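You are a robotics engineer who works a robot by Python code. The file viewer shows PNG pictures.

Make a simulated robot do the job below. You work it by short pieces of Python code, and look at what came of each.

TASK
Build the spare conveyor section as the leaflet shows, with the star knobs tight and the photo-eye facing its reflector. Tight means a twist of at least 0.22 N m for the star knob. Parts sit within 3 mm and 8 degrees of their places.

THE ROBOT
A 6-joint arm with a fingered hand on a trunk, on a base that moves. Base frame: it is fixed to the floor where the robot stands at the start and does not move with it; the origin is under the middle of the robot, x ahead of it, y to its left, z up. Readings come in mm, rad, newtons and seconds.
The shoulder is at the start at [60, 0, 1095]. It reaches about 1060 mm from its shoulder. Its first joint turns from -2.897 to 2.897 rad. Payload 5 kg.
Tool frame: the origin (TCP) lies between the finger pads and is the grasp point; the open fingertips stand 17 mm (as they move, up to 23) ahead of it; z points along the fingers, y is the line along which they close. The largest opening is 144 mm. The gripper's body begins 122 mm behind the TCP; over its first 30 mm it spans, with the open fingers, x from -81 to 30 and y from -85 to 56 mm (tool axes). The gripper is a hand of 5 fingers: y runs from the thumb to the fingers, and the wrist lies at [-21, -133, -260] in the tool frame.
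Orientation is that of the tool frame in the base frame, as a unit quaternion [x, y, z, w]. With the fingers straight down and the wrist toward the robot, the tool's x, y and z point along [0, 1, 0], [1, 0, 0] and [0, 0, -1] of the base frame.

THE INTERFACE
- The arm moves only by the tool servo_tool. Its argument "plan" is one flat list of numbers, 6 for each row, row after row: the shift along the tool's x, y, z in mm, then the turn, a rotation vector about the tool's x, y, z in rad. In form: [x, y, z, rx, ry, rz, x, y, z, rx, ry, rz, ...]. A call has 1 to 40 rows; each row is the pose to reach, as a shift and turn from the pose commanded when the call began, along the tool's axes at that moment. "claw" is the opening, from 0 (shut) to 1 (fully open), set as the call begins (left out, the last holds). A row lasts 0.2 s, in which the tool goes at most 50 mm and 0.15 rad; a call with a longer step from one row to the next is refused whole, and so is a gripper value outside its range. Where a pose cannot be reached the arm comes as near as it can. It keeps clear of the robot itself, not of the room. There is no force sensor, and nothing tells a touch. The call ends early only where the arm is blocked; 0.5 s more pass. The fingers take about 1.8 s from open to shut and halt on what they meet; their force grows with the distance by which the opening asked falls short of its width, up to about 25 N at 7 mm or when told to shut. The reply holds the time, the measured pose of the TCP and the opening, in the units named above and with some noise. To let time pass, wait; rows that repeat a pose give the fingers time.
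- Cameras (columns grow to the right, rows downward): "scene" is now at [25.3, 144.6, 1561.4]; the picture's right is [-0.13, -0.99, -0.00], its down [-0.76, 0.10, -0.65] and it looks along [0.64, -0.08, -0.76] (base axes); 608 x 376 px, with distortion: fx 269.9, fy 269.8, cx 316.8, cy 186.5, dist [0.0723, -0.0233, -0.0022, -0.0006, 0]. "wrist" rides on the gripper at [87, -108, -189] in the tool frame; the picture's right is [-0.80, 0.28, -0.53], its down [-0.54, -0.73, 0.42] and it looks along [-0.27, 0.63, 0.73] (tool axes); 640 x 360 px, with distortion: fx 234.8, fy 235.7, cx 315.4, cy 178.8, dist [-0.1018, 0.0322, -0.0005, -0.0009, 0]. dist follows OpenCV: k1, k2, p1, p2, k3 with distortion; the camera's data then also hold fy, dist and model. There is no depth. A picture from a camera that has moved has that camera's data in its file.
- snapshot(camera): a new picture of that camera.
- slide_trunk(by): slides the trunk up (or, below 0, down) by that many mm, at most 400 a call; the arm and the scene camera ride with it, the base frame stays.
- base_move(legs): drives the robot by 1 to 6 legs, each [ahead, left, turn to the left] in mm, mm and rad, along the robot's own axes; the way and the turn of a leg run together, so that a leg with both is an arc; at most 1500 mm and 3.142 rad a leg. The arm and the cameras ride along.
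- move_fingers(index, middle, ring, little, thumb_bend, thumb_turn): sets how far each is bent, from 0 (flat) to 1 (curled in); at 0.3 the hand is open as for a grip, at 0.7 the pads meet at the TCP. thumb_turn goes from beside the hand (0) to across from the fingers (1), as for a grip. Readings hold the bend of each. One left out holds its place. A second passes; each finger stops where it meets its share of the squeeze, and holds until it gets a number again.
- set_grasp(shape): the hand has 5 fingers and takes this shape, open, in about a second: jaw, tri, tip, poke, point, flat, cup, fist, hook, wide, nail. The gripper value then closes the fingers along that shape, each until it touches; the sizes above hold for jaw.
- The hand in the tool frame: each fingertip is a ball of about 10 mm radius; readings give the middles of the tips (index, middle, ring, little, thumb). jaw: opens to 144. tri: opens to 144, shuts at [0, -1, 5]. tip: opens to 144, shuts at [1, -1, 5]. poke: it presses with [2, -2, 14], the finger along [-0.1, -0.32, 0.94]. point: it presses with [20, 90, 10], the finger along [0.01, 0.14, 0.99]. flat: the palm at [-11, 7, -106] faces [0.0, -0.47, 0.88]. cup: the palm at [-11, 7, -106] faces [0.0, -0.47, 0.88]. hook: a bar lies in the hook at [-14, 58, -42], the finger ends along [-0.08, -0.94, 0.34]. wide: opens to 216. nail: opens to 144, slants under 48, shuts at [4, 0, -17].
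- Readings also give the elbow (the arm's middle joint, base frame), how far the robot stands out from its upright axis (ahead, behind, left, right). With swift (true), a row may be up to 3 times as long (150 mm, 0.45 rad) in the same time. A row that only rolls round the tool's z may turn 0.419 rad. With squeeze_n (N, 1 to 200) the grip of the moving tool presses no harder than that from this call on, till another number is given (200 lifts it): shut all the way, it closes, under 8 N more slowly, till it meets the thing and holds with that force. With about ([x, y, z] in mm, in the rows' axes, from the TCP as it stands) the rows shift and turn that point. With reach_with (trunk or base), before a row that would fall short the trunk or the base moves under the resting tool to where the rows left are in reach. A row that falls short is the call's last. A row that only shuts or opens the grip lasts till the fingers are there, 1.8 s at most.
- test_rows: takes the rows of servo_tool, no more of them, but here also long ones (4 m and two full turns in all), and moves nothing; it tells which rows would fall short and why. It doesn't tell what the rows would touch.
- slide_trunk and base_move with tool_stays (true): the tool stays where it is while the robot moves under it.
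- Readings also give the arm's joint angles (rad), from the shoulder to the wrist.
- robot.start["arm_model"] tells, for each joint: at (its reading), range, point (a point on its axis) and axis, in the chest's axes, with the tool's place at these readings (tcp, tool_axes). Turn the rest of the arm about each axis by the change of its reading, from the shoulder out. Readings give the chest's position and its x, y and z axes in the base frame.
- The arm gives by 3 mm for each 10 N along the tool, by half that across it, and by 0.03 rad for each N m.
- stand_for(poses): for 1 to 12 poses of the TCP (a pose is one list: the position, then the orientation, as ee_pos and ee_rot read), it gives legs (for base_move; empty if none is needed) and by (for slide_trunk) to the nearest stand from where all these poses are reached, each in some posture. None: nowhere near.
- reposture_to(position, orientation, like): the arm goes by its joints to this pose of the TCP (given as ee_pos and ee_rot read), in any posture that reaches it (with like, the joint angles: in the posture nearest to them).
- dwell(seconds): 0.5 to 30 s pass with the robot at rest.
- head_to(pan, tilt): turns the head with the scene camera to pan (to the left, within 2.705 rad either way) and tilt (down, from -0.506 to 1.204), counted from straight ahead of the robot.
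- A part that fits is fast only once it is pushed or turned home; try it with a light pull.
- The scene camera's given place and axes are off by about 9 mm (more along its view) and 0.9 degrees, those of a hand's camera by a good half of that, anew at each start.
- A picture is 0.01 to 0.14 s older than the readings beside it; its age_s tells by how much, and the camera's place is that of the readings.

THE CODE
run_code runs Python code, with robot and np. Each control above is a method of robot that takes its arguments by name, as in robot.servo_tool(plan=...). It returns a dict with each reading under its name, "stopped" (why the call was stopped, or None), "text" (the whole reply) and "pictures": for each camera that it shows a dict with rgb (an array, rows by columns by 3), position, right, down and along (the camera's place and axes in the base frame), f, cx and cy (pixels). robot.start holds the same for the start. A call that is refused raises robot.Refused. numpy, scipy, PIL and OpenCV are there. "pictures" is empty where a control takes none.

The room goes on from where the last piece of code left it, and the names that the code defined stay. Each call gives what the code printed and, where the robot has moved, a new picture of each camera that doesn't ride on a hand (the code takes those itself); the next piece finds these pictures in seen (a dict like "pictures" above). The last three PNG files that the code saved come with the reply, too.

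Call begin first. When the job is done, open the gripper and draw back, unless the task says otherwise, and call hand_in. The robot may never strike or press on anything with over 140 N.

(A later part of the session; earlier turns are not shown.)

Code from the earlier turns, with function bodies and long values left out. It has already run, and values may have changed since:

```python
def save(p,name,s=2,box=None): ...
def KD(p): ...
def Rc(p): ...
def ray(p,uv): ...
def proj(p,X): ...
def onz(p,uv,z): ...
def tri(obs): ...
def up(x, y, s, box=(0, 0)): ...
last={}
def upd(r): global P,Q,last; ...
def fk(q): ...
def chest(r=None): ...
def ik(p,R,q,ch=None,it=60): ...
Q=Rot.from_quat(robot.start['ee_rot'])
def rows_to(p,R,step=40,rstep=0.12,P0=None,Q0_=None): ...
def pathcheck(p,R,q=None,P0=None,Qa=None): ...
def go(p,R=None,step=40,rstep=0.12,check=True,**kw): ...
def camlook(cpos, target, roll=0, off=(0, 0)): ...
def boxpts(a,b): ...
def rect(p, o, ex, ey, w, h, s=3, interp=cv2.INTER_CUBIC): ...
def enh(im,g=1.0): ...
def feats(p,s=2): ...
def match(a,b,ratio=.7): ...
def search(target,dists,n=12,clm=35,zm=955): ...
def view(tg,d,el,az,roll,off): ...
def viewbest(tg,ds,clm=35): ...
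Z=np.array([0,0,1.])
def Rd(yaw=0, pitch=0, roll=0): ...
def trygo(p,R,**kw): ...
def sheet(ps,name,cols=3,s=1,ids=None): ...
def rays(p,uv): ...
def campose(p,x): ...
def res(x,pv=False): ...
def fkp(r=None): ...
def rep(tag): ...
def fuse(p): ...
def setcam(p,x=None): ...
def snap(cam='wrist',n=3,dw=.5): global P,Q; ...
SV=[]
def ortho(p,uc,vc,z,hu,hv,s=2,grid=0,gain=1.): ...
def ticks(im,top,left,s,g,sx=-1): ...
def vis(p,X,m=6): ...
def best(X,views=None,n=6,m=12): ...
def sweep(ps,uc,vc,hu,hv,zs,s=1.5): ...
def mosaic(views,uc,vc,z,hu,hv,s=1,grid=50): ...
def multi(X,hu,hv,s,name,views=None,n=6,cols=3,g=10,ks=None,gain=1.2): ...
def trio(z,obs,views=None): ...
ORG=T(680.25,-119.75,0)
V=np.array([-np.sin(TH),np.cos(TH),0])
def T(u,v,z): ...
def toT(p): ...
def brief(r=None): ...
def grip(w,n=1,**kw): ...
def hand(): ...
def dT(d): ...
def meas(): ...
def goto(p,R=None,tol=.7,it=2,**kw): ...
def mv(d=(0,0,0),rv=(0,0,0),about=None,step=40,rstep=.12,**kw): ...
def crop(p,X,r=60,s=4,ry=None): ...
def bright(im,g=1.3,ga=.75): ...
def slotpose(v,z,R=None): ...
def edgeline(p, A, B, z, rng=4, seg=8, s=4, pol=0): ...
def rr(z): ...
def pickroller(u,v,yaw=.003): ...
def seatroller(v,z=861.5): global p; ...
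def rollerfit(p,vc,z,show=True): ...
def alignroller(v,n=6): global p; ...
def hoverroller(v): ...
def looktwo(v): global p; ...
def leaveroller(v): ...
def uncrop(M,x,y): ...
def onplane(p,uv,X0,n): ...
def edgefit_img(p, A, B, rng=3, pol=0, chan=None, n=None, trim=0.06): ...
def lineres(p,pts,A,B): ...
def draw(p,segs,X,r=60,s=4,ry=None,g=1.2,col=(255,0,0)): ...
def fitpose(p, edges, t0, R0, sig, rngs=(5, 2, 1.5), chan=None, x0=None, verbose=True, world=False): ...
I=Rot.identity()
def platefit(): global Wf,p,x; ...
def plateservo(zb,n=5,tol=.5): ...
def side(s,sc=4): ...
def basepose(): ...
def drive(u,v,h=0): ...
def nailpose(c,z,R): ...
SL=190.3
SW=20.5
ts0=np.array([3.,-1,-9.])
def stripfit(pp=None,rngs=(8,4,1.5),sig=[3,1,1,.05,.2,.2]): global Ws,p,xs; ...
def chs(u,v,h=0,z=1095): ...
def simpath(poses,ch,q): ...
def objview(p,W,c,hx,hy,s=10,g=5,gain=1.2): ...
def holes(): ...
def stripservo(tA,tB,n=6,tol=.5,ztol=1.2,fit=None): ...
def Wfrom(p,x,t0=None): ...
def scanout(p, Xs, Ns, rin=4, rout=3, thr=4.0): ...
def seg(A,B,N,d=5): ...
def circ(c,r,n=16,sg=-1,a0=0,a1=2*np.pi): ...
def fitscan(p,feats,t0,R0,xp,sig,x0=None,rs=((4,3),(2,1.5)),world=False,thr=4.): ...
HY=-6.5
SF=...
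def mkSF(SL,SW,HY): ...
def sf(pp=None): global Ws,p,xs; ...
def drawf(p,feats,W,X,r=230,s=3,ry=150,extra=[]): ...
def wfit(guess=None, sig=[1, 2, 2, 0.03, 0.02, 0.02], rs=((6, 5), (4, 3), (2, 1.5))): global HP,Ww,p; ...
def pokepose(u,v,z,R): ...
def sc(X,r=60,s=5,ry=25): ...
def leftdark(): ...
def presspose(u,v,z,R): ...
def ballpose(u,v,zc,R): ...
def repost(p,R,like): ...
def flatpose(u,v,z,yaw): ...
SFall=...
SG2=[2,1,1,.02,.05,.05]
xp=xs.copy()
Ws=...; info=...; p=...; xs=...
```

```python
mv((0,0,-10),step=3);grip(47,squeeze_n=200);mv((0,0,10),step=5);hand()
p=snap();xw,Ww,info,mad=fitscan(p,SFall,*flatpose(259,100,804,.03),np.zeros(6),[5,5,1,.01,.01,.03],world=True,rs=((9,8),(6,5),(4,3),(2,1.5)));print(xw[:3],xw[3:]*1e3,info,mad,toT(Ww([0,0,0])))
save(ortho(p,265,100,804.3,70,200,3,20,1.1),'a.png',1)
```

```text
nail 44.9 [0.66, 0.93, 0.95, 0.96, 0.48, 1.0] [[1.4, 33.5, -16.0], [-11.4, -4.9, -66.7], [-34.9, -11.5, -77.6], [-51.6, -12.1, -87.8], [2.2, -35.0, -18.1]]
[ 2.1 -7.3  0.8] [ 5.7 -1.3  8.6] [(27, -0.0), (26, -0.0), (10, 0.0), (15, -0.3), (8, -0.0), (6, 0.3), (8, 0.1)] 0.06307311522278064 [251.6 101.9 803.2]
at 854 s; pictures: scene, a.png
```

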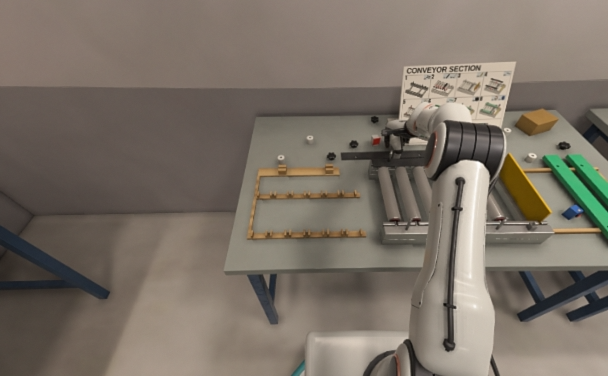

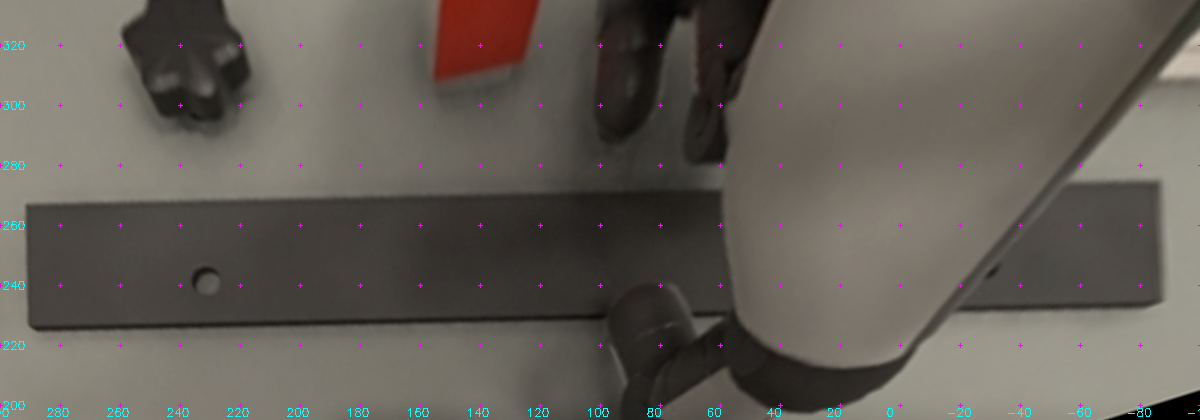

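```python
RN=Rd(.022);cA=Ww([-5.5,-.5,0])
goto(nailpose(cA,802,RN),RN,step=8)
mv((0,0,792.8-P[2]),step=3);meas();brief()
grip(0,n=3,squeeze_n=25);upd(robot.dwell(seconds=3));print(last['width'])
for k in range(9):
    upd(robot.move_fingers(ring=.778))
    if last['fingertips'][2][2]>-24: break
hand()
xp=np.array([4.,0,.3,0,0,0])
p=snap();xs,Ws,info,mad=fitscan(p,SF,ts0,I,xp,SG2,rs=((6,5),(4,3),(2,1.5)));print(xs[:3],xs[3:]*1e3,mad)
def sf2():
    global p,xs,Ws
    p=snap();xs,Ws,info,mad=fitscan(p,SF,ts0,I,xp,[2,2,3,.03,.1,.05],x0=xs,rs=((8,7),(4,3),(2,1.5)));print(xs[:3],xs[3:]*1e3,round(mad,2),sum(i[0] for i in info if i),holes().ravel(),last['width'],last['fingertips'][0],last['fingertips'][4])
ax=Q.apply([0,1,0]);piv=P+Q.apply([2.5,0,-7])
mv((0,0,1),toT(ORG+ax)*.05,about=piv,rstep=.012);xs[4]-=.05;sf2()
for k in range(2):
    mv((0,0,6),step=2);sf2()
```

```text
t 859.2 T [254.2  94.4 794.9] w 44.6 q [0.24, 1.01, 0.0, 1.15, 0.33, 0.44, -0.74] 
32.2
fingers 40.6 [0.71, 1.0, 0.79, 1.0, 0.48, 1.0] [[2.9, 25.3, -15.7], [-12.1, -2.4, -83.1], [-35.3, -12.9, -25.0], [-52.6, -6.8, -100.1], [2.3, -29.5, -16.8]]
[ 4.8 -0.4  0.4] [-0.1  0.2 -4.8] 0.07121694902949248
[ 5.  -0.3  1. ] [  4.5 -49.8  -1.5] 0.08 105 [242.5 231.5 799.8 248.  -28.4 800.5] 40.4 [2.9, 25.3, -15.7] [2.3, -29.5, -16.8]
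[ 4.9 -0.4  1.5] [ -6.7 -67.2  -0.6] 0.05 105 [241.8 230.6 802.5 246.7 -29.3 807.4] 40.5 [2.9, 25.3, -15.7] [2.3, -29.5, -16.8]
[ 5.1 -0.4  1.9] [ -6.9 -97.2   0.7] 0.07 105 [242.8 231.3 802.8 247.6 -28.3 815.4] 40.5 [2.9, 25.3, -15.7] [2.3, -29.5, -16.8]
at 878 s; pictures: scene
```

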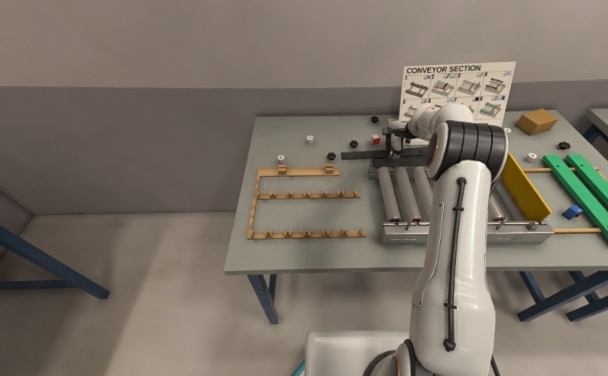

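```python
mv((0,0,-11),step=3);grip(47,squeeze_n=200);mv((0,0,8),step=5)
go(nailpose(cA,803,RN),RN)
p=snap();xw,Ww,info,mad=fitscan(p,SFall,*flatpose(251.6,101.9,804,.02),np.zeros(6),[5,5,1,.01,.01,.03],world=True,rs=((9,8),(6,5),(4,3),(2,1.5)));print(xw[:3],xw[3:]*1e3,mad,toT(Ww([0,0,0])))
RN=Rd(.02-xw[5]);cA=Ww([-4.5,-.5,0])
goto(nailpose(cA,802,RN),RN,step=8)
mv((0,0,792.5-P[2]),step=3);meas();brief()
grip(0,n=3,squeeze_n=25);upd(robot.dwell(seconds=3));print(last['width'])
b=.779;zp=None
for k in range(16):
    upd(robot.move_fingers(ring=b));z=last['fingertips'][2][2];print(b,z,end='; ')
    if z>-21.2: break
    if zp is not None and abs(z-zp)<1.5 and z>-28: b=round(b-max(.001,(-20.3-z)/500),4)
    zp=z
hand()
xp=np.array([4.,0,.3,0,0,0]);xs=xp.copy();sf2()
for k in range(2):
    mv((0,0,6),step=2);sf2()
```

```text
[0.8 0.5 0.7] [ 4.8 -1.6 -1. ] 0.05946228481944106 [252.1 102.7 803.3]
t 886.8 T [254.3  96.5 794.8] w 44.7 q [0.24, 1.02, 0.0, 1.14, 0.33, 0.45, -0.75] 
32.7
0.779 -77.0; 0.779 -64.1; 0.779 -54.4; 0.779 -44.0; 0.779 -33.6; 0.779 -24.4; 0.779 -24.4; 0.7708 -18.9; fingers 40.5 [0.71, 1.0, 0.77, 1.0, 0.48, 1.0] [[2.7, 27.2, -14.9], [-12.5, -3.3, -83.1], [-36.5, -10.6, -18.9], [-51.9, -7.2, -101.1], [2.9, -28.4, -16.5]]
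[4.9 3.  1.4] [ 3.1  4.8 15.2] 0.07 105 [247.9 233.3 800.4 251.3 -26.7 800.7] 40.2 [2.8, 28.1, -15.0] [2.4, -26.8, -16.5]
[4.4 5.3 3.2] [31.5  2.5 23.8] 0.07 105 [250.2 233.6 802.2 251.5 -26.4 802.6] 40.1 [2.4, 30.6, -14.0] [2.7, -24.8, -18.4]
[4.6 8.6 3.5] [127.2 -14.4  35.9] 0.06 101 [254.8 233.1 804.2 252.6 -26.9 808.5] 39.6 [3.2, 31.6, -11.8] [4.0, -22.2, -20.5]
at 903 s; pictures: scene
```

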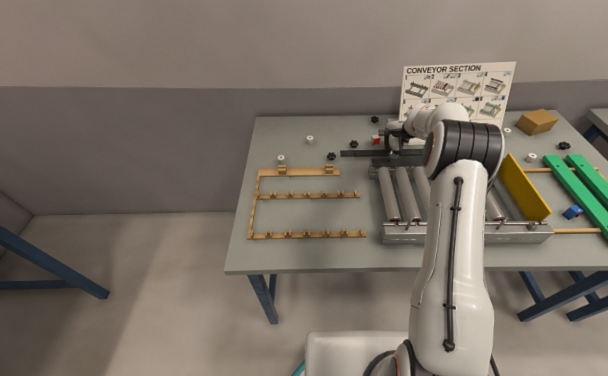

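```python
def repinch(b,guess):
    global Ww,RN,cA,xp,xs,p
    go(nailpose(T(*guess[:2],0)-V*4.5,804,Rd(guess[2])),Rd(guess[2]))
    p=snap();xw,Ww,info,mad=fitscan(p,SFall,*flatpose(guess[0],guess[1],804,guess[2]),np.zeros(6),[5,5,1,.01,.01,.03],world=True,rs=((9,8),(6,5),(4,3),(2,1.5)));print(xw[:3],xw[3:]*1e3,round(mad,2),toT(Ww([0,0,0])))
    assert mad<.2
    RN=Rd(guess[2]-xw[5]);cA=Ww([-3.5,-1,0])
    goto(nailpose(cA,802,RN),RN,step=8)
    mv((0,0,792.5-P[2]),step=3);meas();brief()
    grip(0,n=3,squeeze_n=25);upd(robot.dwell(seconds=3));print(last['width'])
    zp=None
    for k in range(12):
        upd(robot.move_fingers(ring=b));z=last['fingertips'][2][2];print(z,end='; ')
        if zp is not None and abs(z-zp)<1.5 and z>-28: break
        zp=z
    hand();xp=np.array([4.,0,.3,0,0,0]);xs=xp.copy();sf2()
mv((0,0,-9),step=3);grip(47,squeeze_n=200);mv((0,0,9),step=5)
repinch(.7755,(254,103,.0))
for k in range(3):
    mv((0,0,6),step=2);sf2()
```

```text
[0.4 6.8 0.7] [ 1.3 -3.2  7. ] 0.06 [260.8 103.4 803.3]
t 913.0 T [264.2  97.  801.8] w 53.2 q [0.23, 1.02, 0.0, 1.14, 0.3, 0.4, -0.66] 
36.4
-62.6; -46.0; -27.8; -18.5; -18.5; fingers 41.2 [0.71, 0.95, 0.77, 0.98, 0.48, 1.0] [[2.4, 27.4, -16.1], [-11.8, -5.0, -71.6], [-36.2, -11.5, -18.5], [-52.1, -11.0, -91.7], [1.8, -29.0, -17.4]]
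[3.4 1.7 0. ] [ 4.5 13.6 -4.9] 0.07 105 [255.5 233.7 800.7 253.8 -26.3 801.1] 41.2 [2.4, 27.4, -16.1] [1.8, -29.0, -17.4]
[3.4 2.1 2.9] [ 2.3  4.6 -3.8] 0.07 105 [255.1 234.1 800.1 253.7 -25.9 800.6] 41.2 [3.1, 27.8, -16.1] [1.0, -27.7, -18.3]
[3.8 1.6 7.6] [ 2.8  3.1 -3.3] 0.07 104 [254.8 233.7 799.8 253.1 -26.3 800.1] 36.5 [2.8, 24.9, -16.9] [2.9, -27.6, -19.4]
[ 2.4  2.5 13.6] [ 6.   4.2 -4. ] 0.07 105 [254.2 233.9 800.5 252.6 -26.1 800.9] 36.5 [2.8, 24.9, -16.9] [2.9, -27.6, -19.4]
at 929 s; pictures: scene
```

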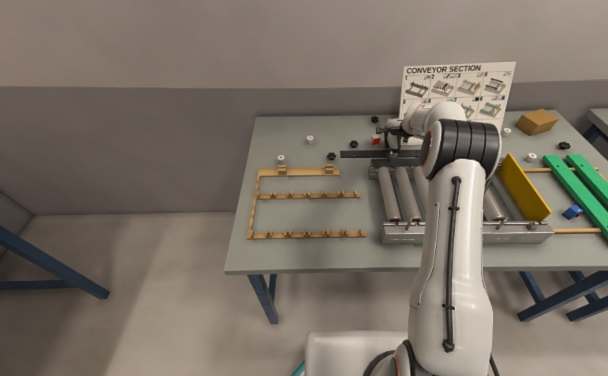

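```python
grip(44,n=3,squeeze_n=200);upd(robot.dwell(seconds=1.5));hand()
mv((-8,0,110),step=15);grip(47);upd(robot.dwell(seconds=1));hand()
go(T(300,120,930),Rd(-.2,0));p=snap()
go(T(250,230,930),Rd(-.3,-.1));p2=snap()
for n,u,v in [('knob1',232,331),('knob2',310,231)]:
    print(n,sweep([p,p2,SV[44],SV[43],SV[38]],u,v,12,12,np.arange(810,835,1.)))
sheet([ortho(pp,280,200,804.3,75,200,3.5,20,1.1) for pp in (p,p2)],'a.png',1)
```

```text
nail 43.5 [0.68, 0.93, 0.95, 0.96, 0.48, 1.0] [[2.7, 32.2, -16.1], [-11.9, -5.2, -67.5], [-34.4, -9.7, -77.9], [-52.7, -11.4, -87.2], [2.6, -33.6, -18.0]]
nail 44.5 [0.67, 0.93, 0.95, 0.96, 0.48, 1.0] [[2.7, 33.3, -16.0], [-11.9, -5.2, -67.5], [-34.4, -9.7, -77.9], [-52.7, -11.4, -87.2], [2.6, -33.6, -18.0]]
knob1 (np.float64(818.0), 0.09)
knob2 (np.float64(821.0), 0.8)
at 939 s; pictures: scene, a.png
```

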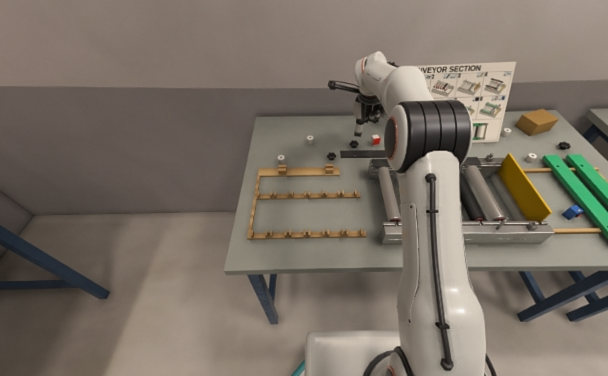

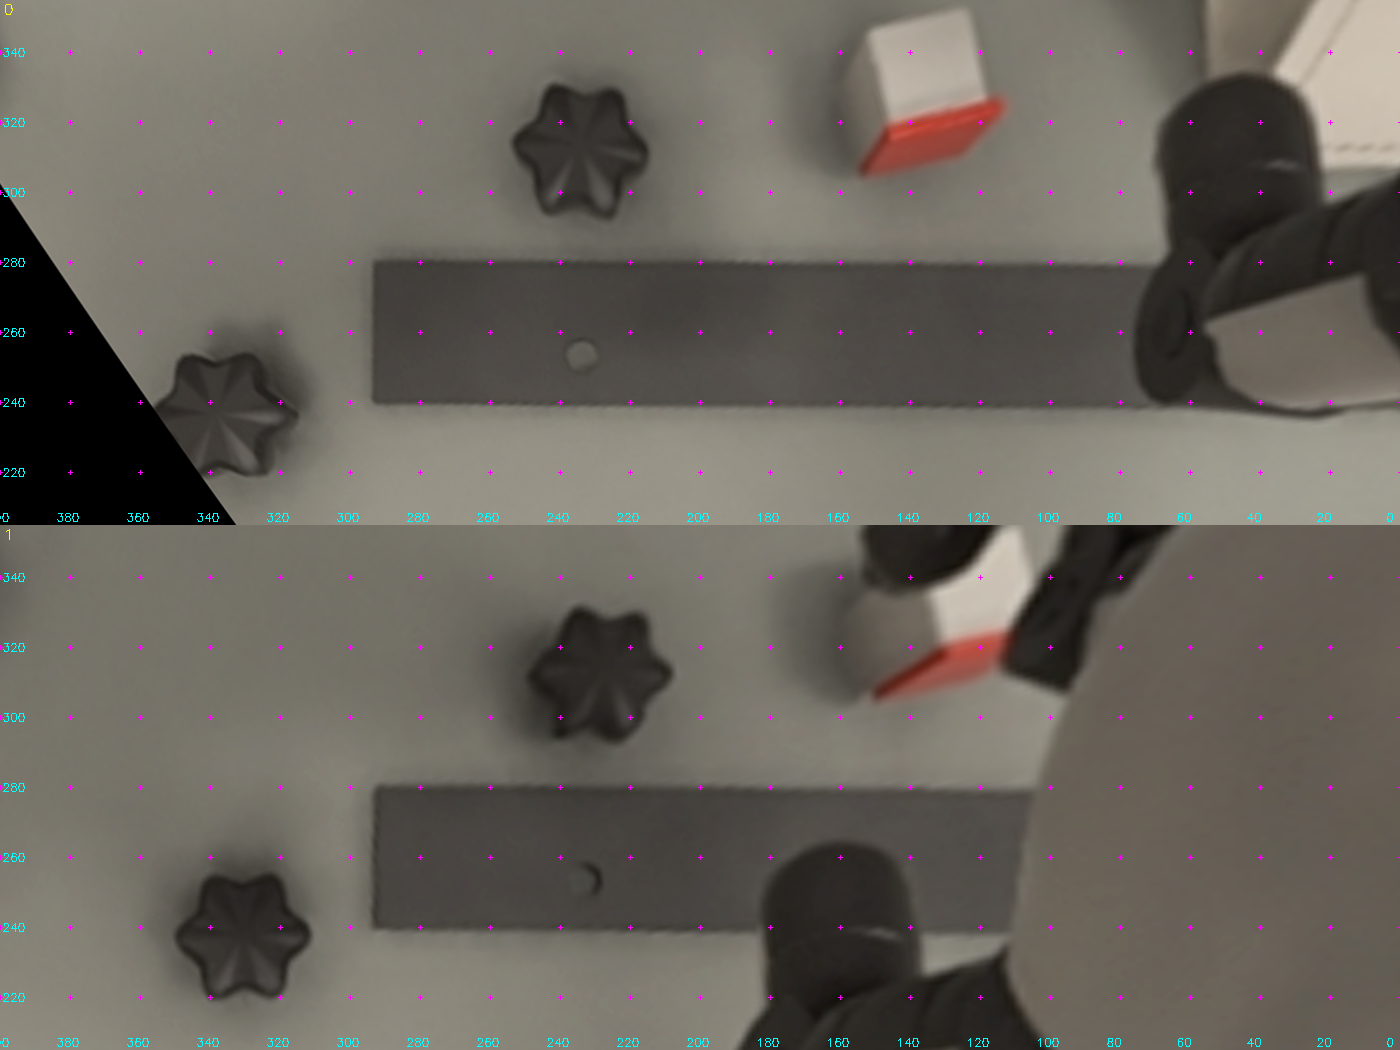

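```python
RN=Rd(-.005)
go(nailpose(T(258.5,84,0),900,RN),RN);hand()
goto(nailpose(T(258.5,84,0),850,RN),RN,step=10)
goto(nailpose(T(258.5,84,0),802,RN),RN,step=8)
mv((0,0,793.2-P[2]),step=3);meas();brief()
grip(0,n=3,squeeze_n=20);upd(robot.dwell(seconds=2));print(last['width'])
mv((0,0,2));mv((-14,-12,0),step=3);mv((0,-12,0),step=3)
p=snap();xw,Ww,info,mad=fitscan(p,SFall,*flatpose(245.3,79.5,804,-.005),np.zeros(6),[5,5,1,.01,.01,.03],world=True,rs=((9,8),(6,5),(4,3),(2,1.5)));print(xw[:3],xw[3:]*1e3,round(mad,2),toT(Ww([0,0,0])))
grip(44,n=3,squeeze_n=200);upd(robot.dwell(seconds=1));mv((0,0,8));hand()
p=snap();xw,Ww,info,mad=fitscan(p,SFall,Ww([0,0,0]),Rd(-.005-xw[5]),np.zeros(6),[5,5,1,.01,.01,.03],world=True,rs=((9,8),(6,5),(4,3),(2,1.5)));print(xw[:3],xw[3:]*1e3,round(mad,2),toT(Ww([[0,0,0],[190,0,0],[-190,0,0]])))
save(ortho(p,280,100,804.3,75,250,3,20,1.1),'a.png',1)
```

```text
nail 44.8 [0.67, 0.93, 0.95, 0.96, 0.48, 1.0] [[2.7, 33.3, -16.0], [-11.9, -5.2, -67.5], [-34.4, -9.7, -77.9], [-52.7, -11.4, -87.2], [2.6, -33.6, -18.0]]
t 950.4 T [260.5  81.6 794.8] w 44.3 q [0.26, 1.04, 0.0, 1.1, 0.32, 0.46, -0.73] 
32.8
[2.1 1.7 0.3] [ 1.  -1.   5.5] 0.06 [247.   81.6 803.7]
nail 45.7 [0.67, 0.93, 0.95, 0.96, 0.48, 1.0] [[2.3, 33.5, -15.0], [-11.6, -6.0, -66.3], [-34.6, -10.3, -79.6], [-51.6, -11.6, -88.0], [1.7, -34.1, -17.6]]
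[ 0.1  0.5 -0.1] [ 0.3 -2.3  0.2] 0.06 [[ 247.5   81.7  803.8]
 [ 249.5  271.7  803.4]
 [ 245.4 -108.3  804.3]]
at 962 s; pictures: scene, a.png
```

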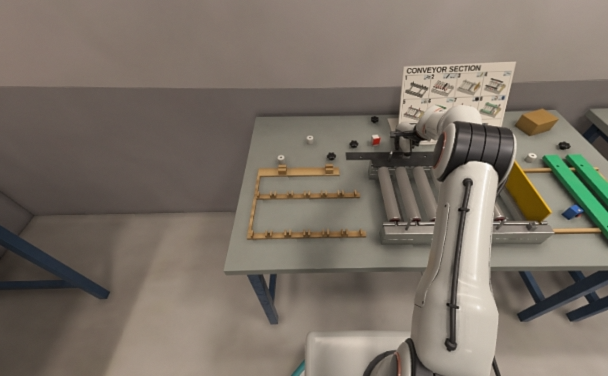

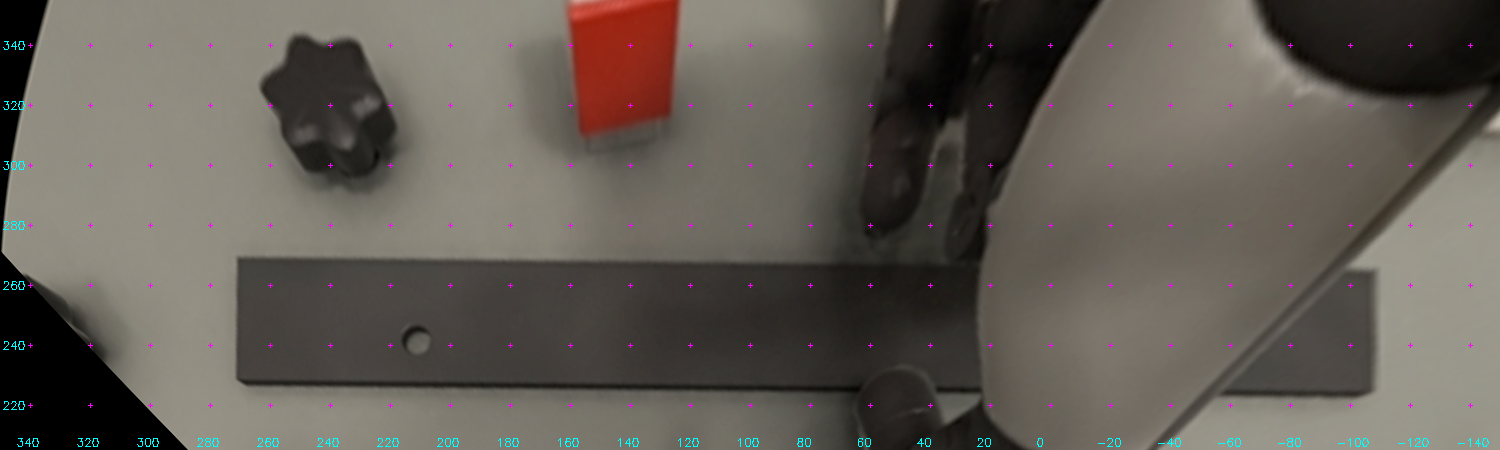

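```python
RN=Rd(-.011);cA=Ww([8,-1,0])
goto(nailpose(cA,802,RN),RN,step=8)
mv((0,0,792.8-P[2]),step=3);meas();brief()
grip(0,n=3,squeeze_n=25);upd(robot.dwell(seconds=3));print(last['width'])
xp=np.array([-8.,0,.3,0,0,0]);xs=xp.copy();sf2()
piv=Ws([-190.3,0,3])
mv((0,0,1.5),(.05,0,0),about=piv,rstep=.012);sf2()
if holes()[0,2]>812:
    piv=Ws([-190.3,0,3]);mv((0,0,0),(.14,0,0),about=piv,rstep=.02);sf2()
print(toT(Ws([[190,0,3],[-190,0,3]])))
```

```text
t 967.7 T [248.2  86.2 794. ] w 43.1 q [0.25, 1.0, 0.0, 1.18, 0.32, 0.42, -0.7] 
33.7
[-7.8  0.4  0.1] [0.9 0.  0.4] 0.08 105 [242.2 211.5 799.6 239.7 -48.5 800.4] 33.7 [3.9, 25.2, -15.6] [3.1, -29.8, -18.0]
[-7.6  0.3  2.7] [-29.3 -13.5 -25.6] 0.08 105 [238.7 212.2 811.3 242.8 -47.6 803.3] 31.5 [3.7, 25.6, -15.5] [3.6, -30.4, -17.7]
[[ 244.3  272.3  813.3]
 [ 250.2 -107.5  801.7]]
at 975 s; pictures: scene
```

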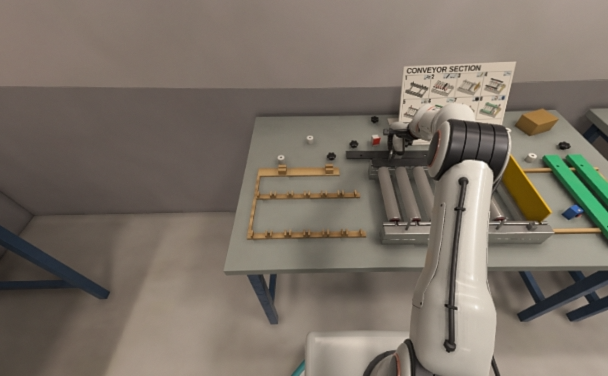

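```python
mv((0,0,0),(-.05,0,0),about=piv,rstep=.012);meas();mv((0,0,793.-P[2]),step=1.5);xs[3:]=0;xs[2]=.5;sf2();brief()
mv((0,0,1.5),step=1);upd(robot.dwell(seconds=2));sf2();brief()
piv=Ws([-190.3,0,3])
mv((0,0,1),(.04,0,0),about=piv,rstep=.006);sf2()
```

```text
[-7.7  0.2  2. ] [ 3.8  4.6 13.1] 0.08 105 [244.7 210.9 799.5 238.2 -49.  799.7] 31.8 [3.1, 26.6, -15.2] [2.8, -29.9, -16.7]
t 977.9 T [248.8  85.5 795.5] w 31.8 q [0.25, 1.0, 0.0, 1.17, 0.3, 0.42, -0.68] 
[-7.8  0.4  2.1] [ 5.6  4.4 13.5] 0.09 105 [244.7 210.6 799.6 238.  -49.4 799.8] 31.8 [3.1, 26.6, -15.2] [3.1, -29.1, -17.0]
t 980.9 T [248.6  85.1 795.7] w 31.8 q [0.25, 1.0, 0.0, 1.17, 0.3, 0.42, -0.69] 
[-8.  -0.3  2.8] [-31.7 -29.2 -39. ] 0.07 99 [236.6 208.9 803.8 245.7 -50.9 801.8] 30.0 [4.7, 24.8, -16.4] [2.1, -30.2, -16.5]
at 983 s; pictures: scene
```

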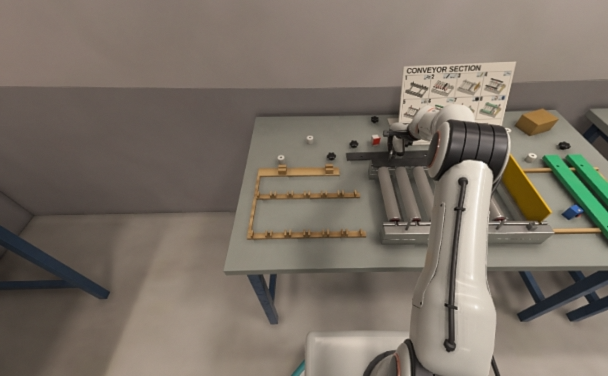

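```python
mv((0,0,-5),step=2);grip(44,n=3,squeeze_n=200);upd(robot.dwell(seconds=1));mv((0,0,80),step=10)
go(nailpose(T(247,200,0),880,Rd(0)),Rd(0),step=20);hand()
p=snap()
SFend=[seg([186,SW,0],[100,SW,0],[0,1,0]),seg([184,-SW,0],[100,-SW,0],[0,-1,0]),seg([SL,16,0],[SL,-16,0],[1,0,0],3),circ([130,HY,0],5.)]
xw,Ww,info,mad=fitscan(p,SFend,*flatpose(247.7,79.5,804,.02),np.zeros(6),[5,5,1,.01,.01,.05],world=True,rs=((9,8),(6,5),(4,3),(2,1.5)));print(xw[:3],xw[3:]*1e3,info,round(mad,2),toT(Ww([[0,0,0],[190,0,0],[-190,0,0]])))
save(ortho(p,260,200,804.3,75,200,3,20,1.1),'a.png',1)
```

```text
nail 42.9 [0.68, 0.93, 0.95, 0.96, 0.48, 1.0] [[1.8, 33.6, -16.0], [-12.2, -5.4, -67.2], [-34.8, -10.9, -78.5], [-51.1, -13.1, -88.4], [2.2, -33.2, -17.9]]
[ 0.1 -0.6  0.8] [ 17.8 -10.9 -10.9] [(17, 0.1), (12, 0.2), (10, -0.0), (14, -0.2)] 0.12 [[ 247.1   79.6  803.2]
 [ 241.2  269.5  801.2]
 [ 253.  -110.3  805.3]]
at 991 s; pictures: scene, a.png
```

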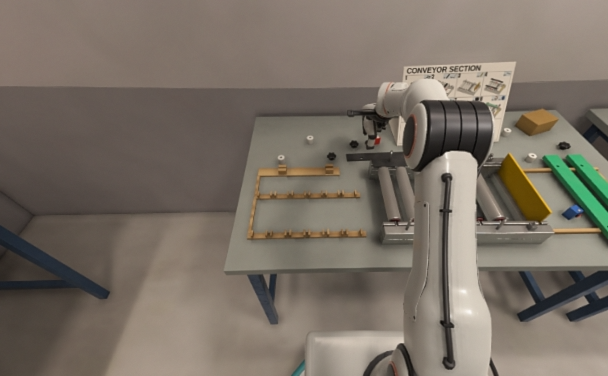

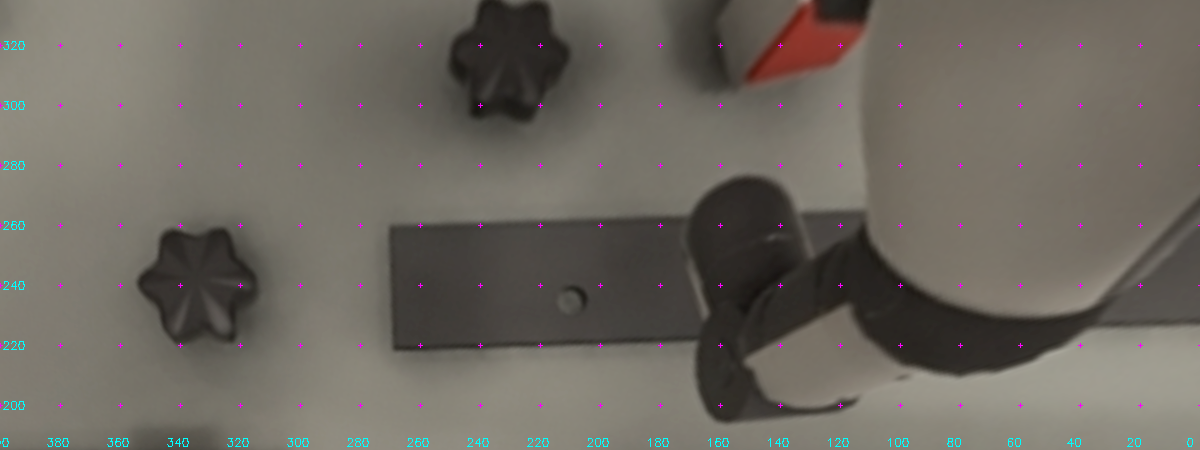

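```python
RN=Rd(.031);cA=T(239.3,259.5,0)
goto(nailpose(cA,803,RN),RN,step=10);hand()
mv((0,0,793.3-P[2]),step=3);meas();brief()
grip(0,n=3,squeeze_n=25);upd(robot.dwell(seconds=3));print(last['width'])
mv((0,0,1.2));upd(robot.dwell(seconds=2));print(last['width']);p0=snap()
mv((0,0,25),step=4);p=snap();brief();hand()
sheet([bright(crop(pp,pp['P']+pp['Q'].apply([-20,0,0]),100,4,70)[0]) for pp in (p0,p)],'a.png',2)
```

```text
nail 42.9 [0.68, 0.93, 0.95, 0.96, 0.48, 1.0] [[1.8, 33.6, -16.0], [-12.2, -5.4, -67.2], [-34.8, -10.9, -78.5], [-51.1, -13.1, -88.4], [2.2, -33.2, -17.9]]
t 997.7 T [243.2 257.3 794.7] w 42.7 q [0.01, 0.93, 0.0, 1.32, 0.06, 0.29, -0.24] 
34.1
33.6
t 1007.3 T [241.1 258.3 819.4] w 32.0 q [0.01, 0.88, 0.0, 1.32, 0.02, 0.34, -0.22] 
nail 32.0 [0.71, 0.99, 1.0, 1.0, 0.48, 1.0] [[3.3, 26.6, -15.1], [-12.9, -3.3, -80.1], [-35.5, -6.9, -90.2], [-51.8, -8.9, -98.5], [3.8, -29.4, -16.6]]
at 1007 s; pictures: scene, a.png
```

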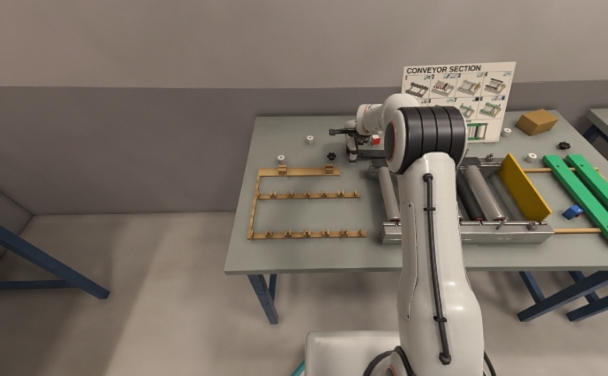

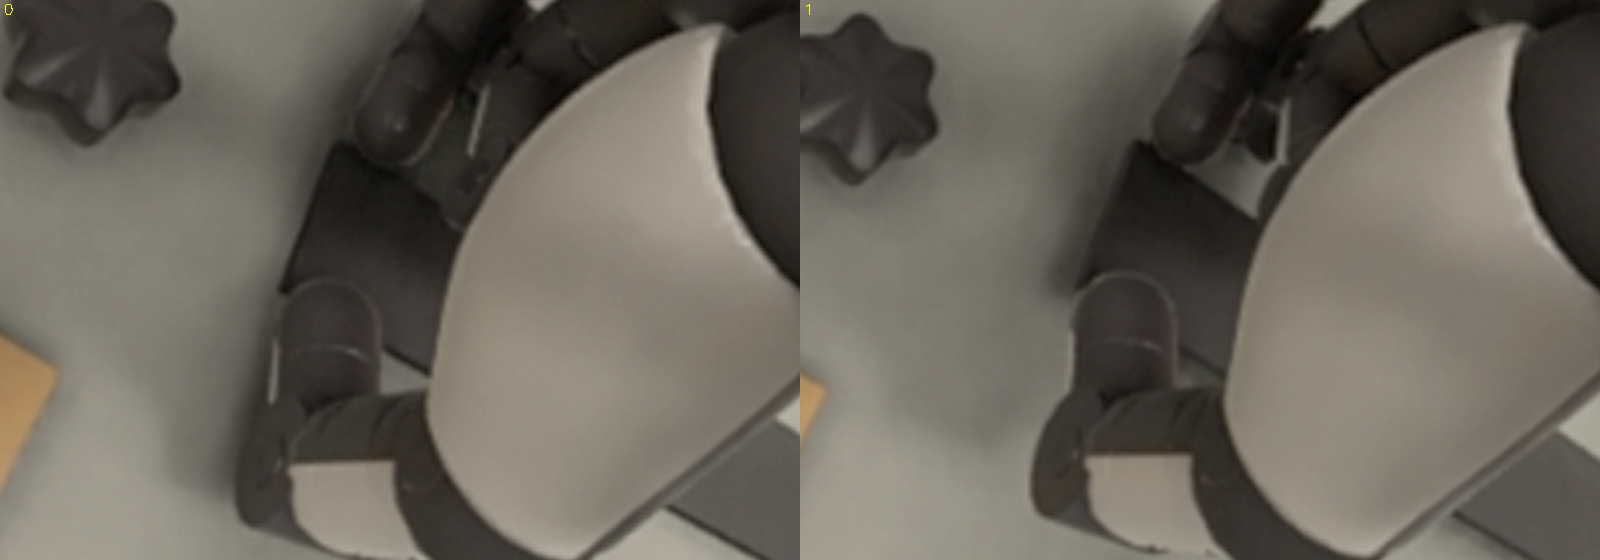

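```python
mv((0,0,3),step=3);mv((-4,50,0),step=6);meas();print(last['width'])
if last['width']>29:
    mv((-1,50,0),step=6);meas();brief()
    mv((0,0,-5),step=2);meas();brief()
    grip(44,n=3,squeeze_n=200);upd(robot.dwell(seconds=1));mv((0,0,70),step=10)
    go(T(250,130,930),Rd(-.2,0));p=snap()
    go(T(270,260,930),Rd(-.3,-.1));p2=snap()
    sheet([ortho(pp,240,230,818,75,220,3.5,20,1.1) for pp in (p,p2)],'a.png',1)
```

```text
31.1
t 1013.3 T [237.2 357.5 822.7] w 31.2 q [-0.14, 0.88, 0.0, 1.31, -0.29, 0.35, 0.19] 
t 1014.6 T [237.3 357.  821.4] w 31.7 q [-0.14, 0.89, 0.0, 1.31, -0.29, 0.35, 0.19]
at 1023 s; pictures: scene, a.png
```

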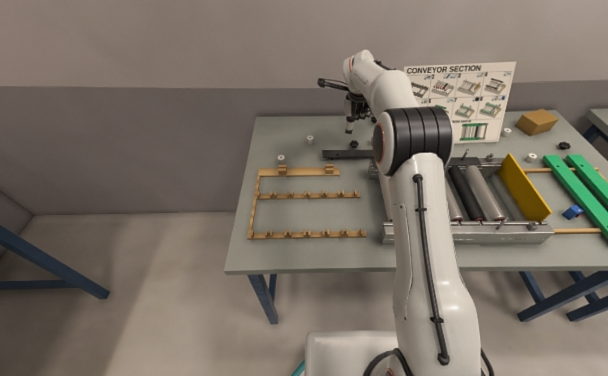

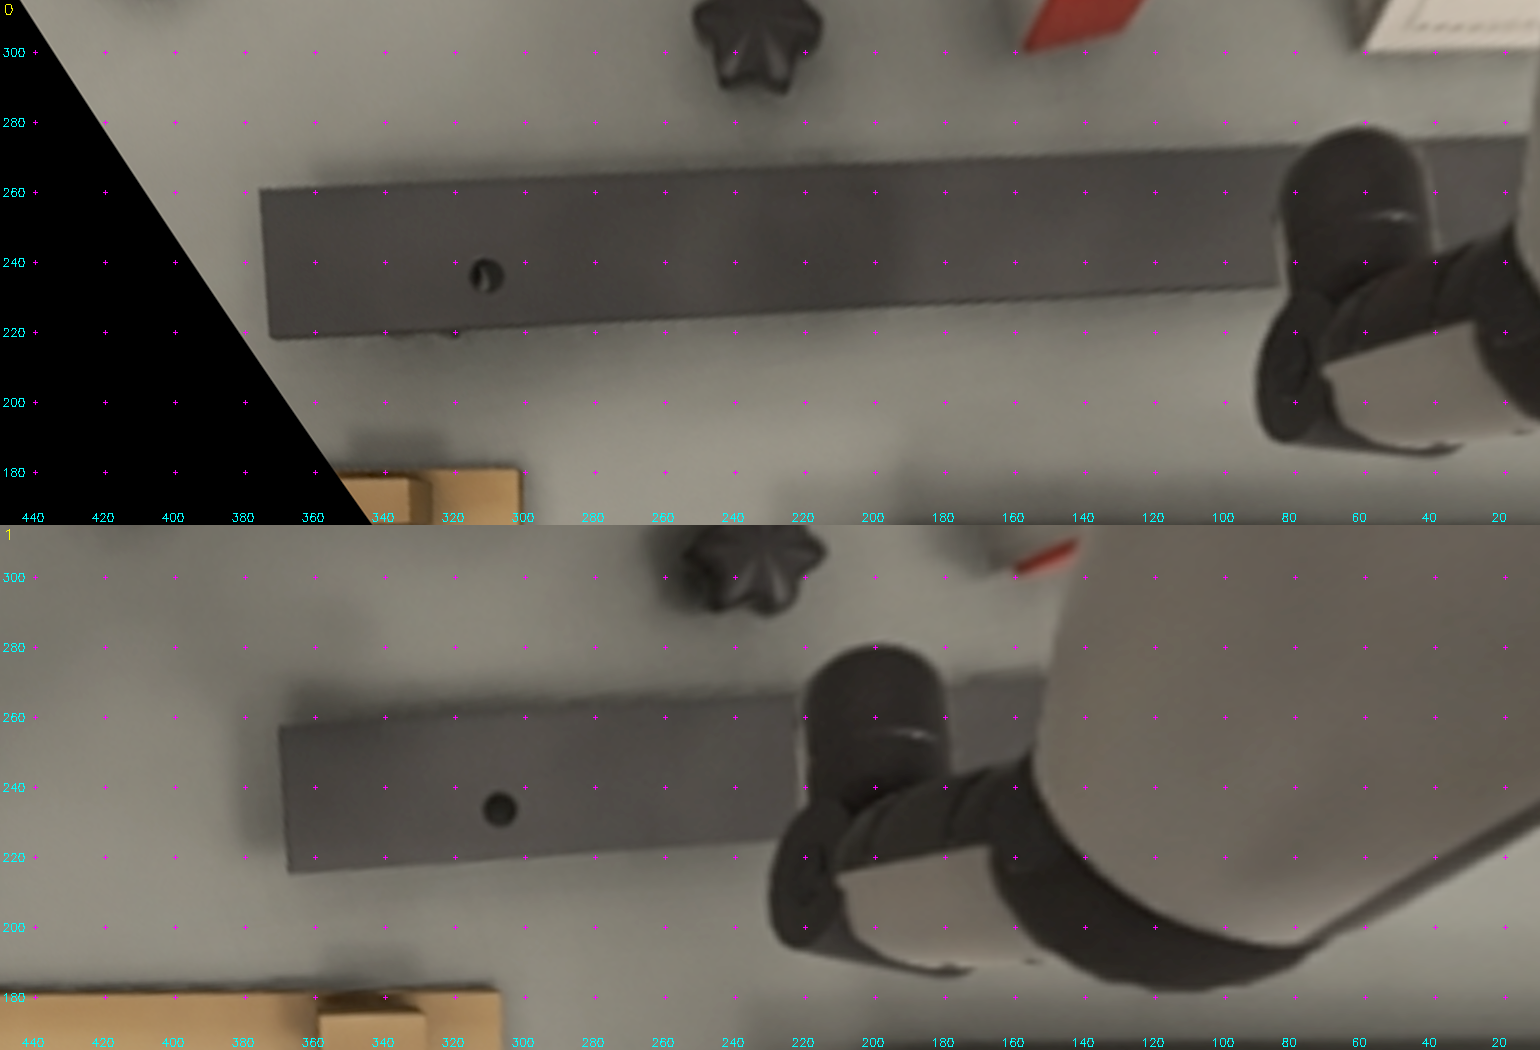

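```python
SFl=[seg([186,SW,0],[-70,SW,0],[0,1,0]),seg([184,-SW,0],[-70,-SW,0],[0,-1,0]),seg([SL,16,0],[SL,-16,0],[1,0,0],3),circ([130,HY,0],5.)]
for pp in (p2,p):
    xw,Ww,info,mad=fitscan(pp,SFl,T(247,178,817),Rd(.052,0,.068),np.zeros(6),[5,5,1,.02,.01,.05],world=True,rs=((9,8),(6,5),(4,3),(2,1.5)));print(xw[:3],xw[3:]*1e3,info,round(mad,2),toT(Ww([[0,0,0],[190,0,0],[-190,0,0]])).ravel())
go(T(245,186,950),Rd(.05))
upd(robot.set_grasp(shape='tri'));grip(50);hand()
RN=Rd(.052-xw[5],0,.068);cg=Ww([7,0,1.5]);cg[2]=814.6
tp=cg-RN.apply([0,-.8,5])
goto(tp+Z*50,RN);go(tp+Z*10,RN,step=8);goto(tp,RN,step=4);brief();hand()
p=snap();save(bright(crop(p,P,120,4,70)[0]),'a.png',1)
```

```text
[ 2.1  2.5 -0.7] [-14.3   3.5 -22.7] [(19, -0.8), (27, -0.1), (10, 0.0), (16, -0.3)] 0.19 [249.4 180.1 817.9 235.2 369.1 831.4 263.6  -8.9 804.3]
[ 1.6  1.9 -1.2] [-30.2  -9.  -12.9] [(51, -0.1), (50, -0.3), (10, 0.0), (15, -0.2)] 0.24 [248.8 179.6 818.3 236.5 368.9 829.4 261.1  -9.6 807.1]
tri 47.0 [0.56, 0.56, 0.95, 0.96, 0.57, 1.0] [[11.7, 34.5, 6.2], [-11.8, 34.5, 5.7], [-35.4, -9.5, -79.3], [-50.4, -10.7, -87.7], [-0.8, -35.8, 5.0]]
t 1036.5 T [249.1 185.8 820.1] w 49.8 q [0.14, 0.93, 0.0, 1.25, 0.4, 0.44, -0.72] 
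tri 49.8 [0.56, 0.56, 0.95, 0.96, 0.56, 1.0] [[11.7, 34.5, 6.2], [-11.8, 34.5, 5.7], [-35.4, -9.5, -79.3], [-51.1, -13.0, -88.4], [0.0, -36.5, 4.9]]
at 1037 s; pictures: scene, a.png
```

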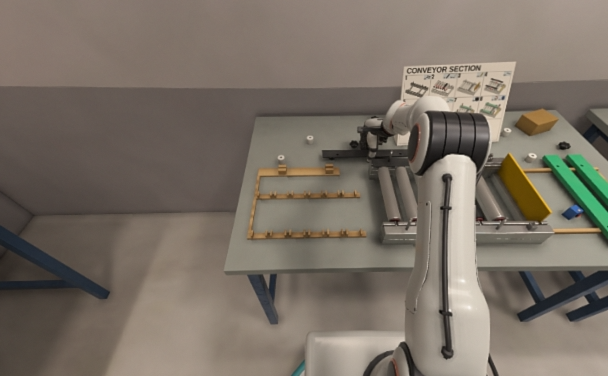

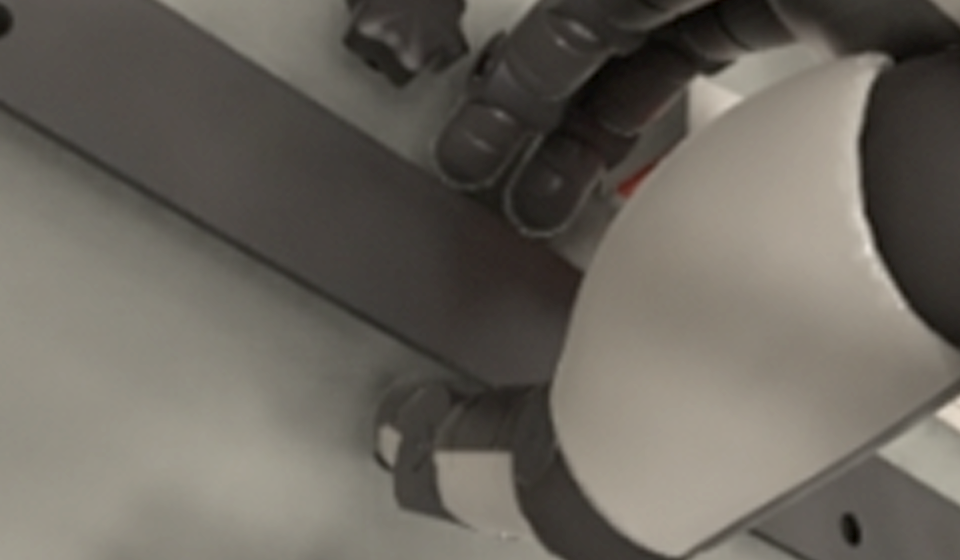

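```python
grip(30,n=3,squeeze_n=200);upd(robot.dwell(seconds=2));hand()
ts0=np.array([0,0,0.]);xp=np.array([-7.,0,1.,0,0,0]);xs=xp.copy()
def sf2():
    global p,xs,Ws
    p=snap();xs,Ws,info,mad=fitscan(p,SF,ts0,I,xp,[3,2,3,.05,.1,.05],x0=xs,rs=((8,7),(4,3),(2,1.5)));print(xs[:3],xs[3:]*1e3,round(mad,2),sum(i[0] for i in info if i),holes().ravel(),last['width'])
sf2()
mv((0,0,8),step=2);sf2()
mv((0,0,12),step=3);sf2();hand()
```

```text
tri 35.5 [0.6, 0.6, 1.0, 1.0, 0.6, 1.0] [[11.8, 28.4, 7.0], [-12.1, 27.4, 4.4], [-35.2, -6.0, -93.6], [-51.8, -8.1, -100.2], [0.3, -28.2, 3.4]]
[-7.   0.8  2.4] [ 8.1  1.5 -0.2] 0.05 105 [235.4 308.4 822.6 252.2  49.6 805. ] 35.2
[-7.   0.8  2.7] [16.2 19.2 -6.8] 0.08 104 [234.8 309.4 831.7 253.4  51.  809.5] 35.1
[-6.7  0.9  3. ] [ 9.5 22.5 -7.1] 0.07 98 [234.2 308.6 844.4 252.8  50.3 821.3] 34.9
tri 34.9 [0.6, 0.6, 1.0, 1.0, 0.6, 1.0] [[13.1, 27.8, 4.8], [-12.0, 27.3, 6.8], [-35.2, -6.0, -93.6], [-51.8, -8.1, -100.2], [0.3, -28.2, 3.4]]
at 1045 s; pictures: scene
```

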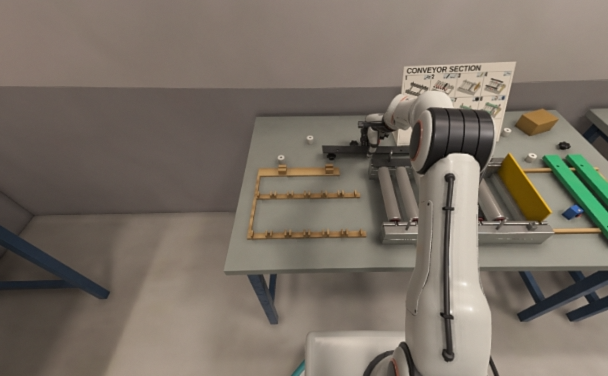

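```python
go(T(240,186,990),Rd(0,0,-.022),step=15,rstep=.02);sf2()
for b in [(-760,0),(-850,0),(-900,0)]:
    st=(240+b[0]+604,186+b[1]-242,990)
    print(b,simpath([(st,0),((-135,0,990),0),((-135,0,925),0)],chs(*b),last['joint angles']),simpath([(st,0),((-135,0,990),0),((-135,0,885),0)],chs(*b),last['joint angles']))
```

```text
[-6.6  1.   3.2] [ 12.2  32.6 -10.7] 0.08 97 [232.5 310.1 983.8 236.9  50.2 981.8] 34.7
(-760, 0) ([0.05, 0.19, 0.0, 2.13, 0.12, 0.21, -0.26], 0.0001, 0.2) ([0.05, 0.27, 0.0, 2.15, 0.33, 0.1, -0.42], 0.0001, 0.25)
(-850, 0) ([0.04, 0.4, 0.0, 1.83, 0.02, 0.31, -0.2], 0.0001, 0.2) ([0.04, 0.47, 0.0, 1.85, 0.08, 0.21, -0.22], 0.0001, 0.2)
(-900, 0) ([0.04, 0.52, 0.0, 1.64, -0.03, 0.38, -0.19], 0.0001, 0.18) ([0.04, 0.58, 0.0, 1.66, 0.02, 0.3, -0.19], 0.0001, 0.18)
at 1048 s; pictures: scene
```

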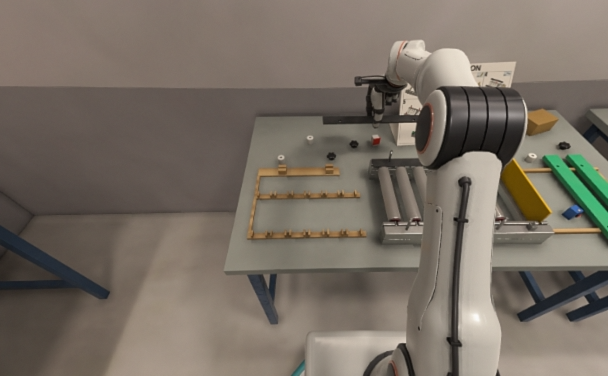

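```python
upd(robot.head_to(pan=2.6,tilt=.9));a=snap('scene',dw=0)
upd(robot.head_to(pan=-2.6,tilt=.9));b=snap('scene',dw=0)
upd(robot.head_to(pan=-.15,tilt=.75))
sheet([a,b],'a.png',2)
```

```text
at 1058 s; pictures: scene, a.png
```

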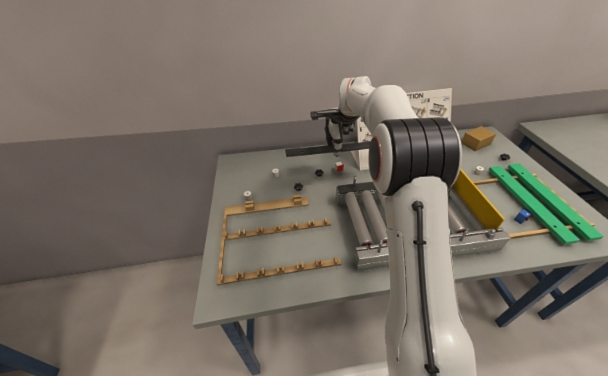

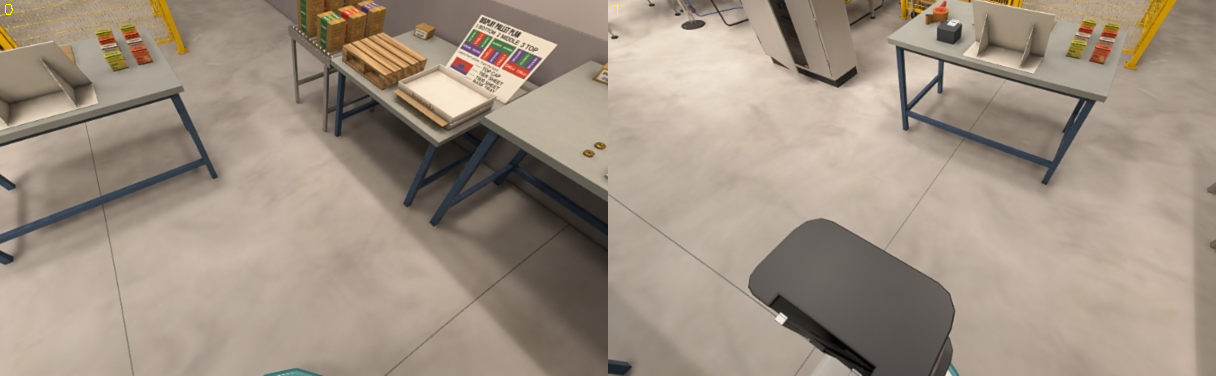

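```python
drive(-860,20);brief()
upd(robot.slide_trunk(by=-130,tool_stays=True));brief();print(last['chest position'])
xp=xs.copy();sf2()
go(T(-85,7,945),Rd(0,0,-.033),step=15,rstep=.02);sf2();pL=p
go(T(-85,-200,950),step=20);sf2();pR=p
print(toT(pL['position']),toT(pR['position']))
sheet([ortho(pL,-142,130,925,15,15,10,5,1.1),ortho(pL,-142,130,868,15,15,10,5,1.1),ortho(pL,-150,190,868,15,15,10,5,1.1),ortho(pL,-142,-130,925,15,15,10,5,1.1),ortho(pL,-142,-223,900,15,15,10,5,1.),ortho(pR,-142,-130,925,15,15,10,5,1.1),ortho(pR,-142,-130,868,15,15,10,5,1.1),ortho(pR,-142,-223,900,15,15,10,5,1.)],'a.png',5)
```

```text
base [-857.428, 19.104, -0.005] None
t 1060.5 T [-15.6 -34.9 989.2] w 34.9 q [0.1, 0.68, 0.0, 1.23, -0.09, 0.69, -0.35] 
t 1063.0 T [-14.4 -35.1 989. ] w 34.9 q [0.1, 0.63, 0.0, 0.98, -0.22, 1.03, -0.42] 
[-151.0, -124.4, 971.0]
[-7.1  0.6  2.8] [17.3 29.6 -0.8] 0.1 101 [ -22.4   89.8  984.4  -20.5 -170.1  983.2] 34.9
[-6.9  0.6  3. ] [11.6 28.6  0.9] 0.06 105 [ -90.6  127.2  937.2  -89.4 -132.8  938.6] 34.9
[-7.3  0.8  3.2] [ 12.7  35.1 -11.6] 0.08 97 [ -92.1  -75.9  944.7  -89.9 -335.9  944.1] 34.9
[-190.8   94.2 1126.6] [-192.6 -107.8 1132.7]
at 1069 s; pictures: scene, a.png
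```

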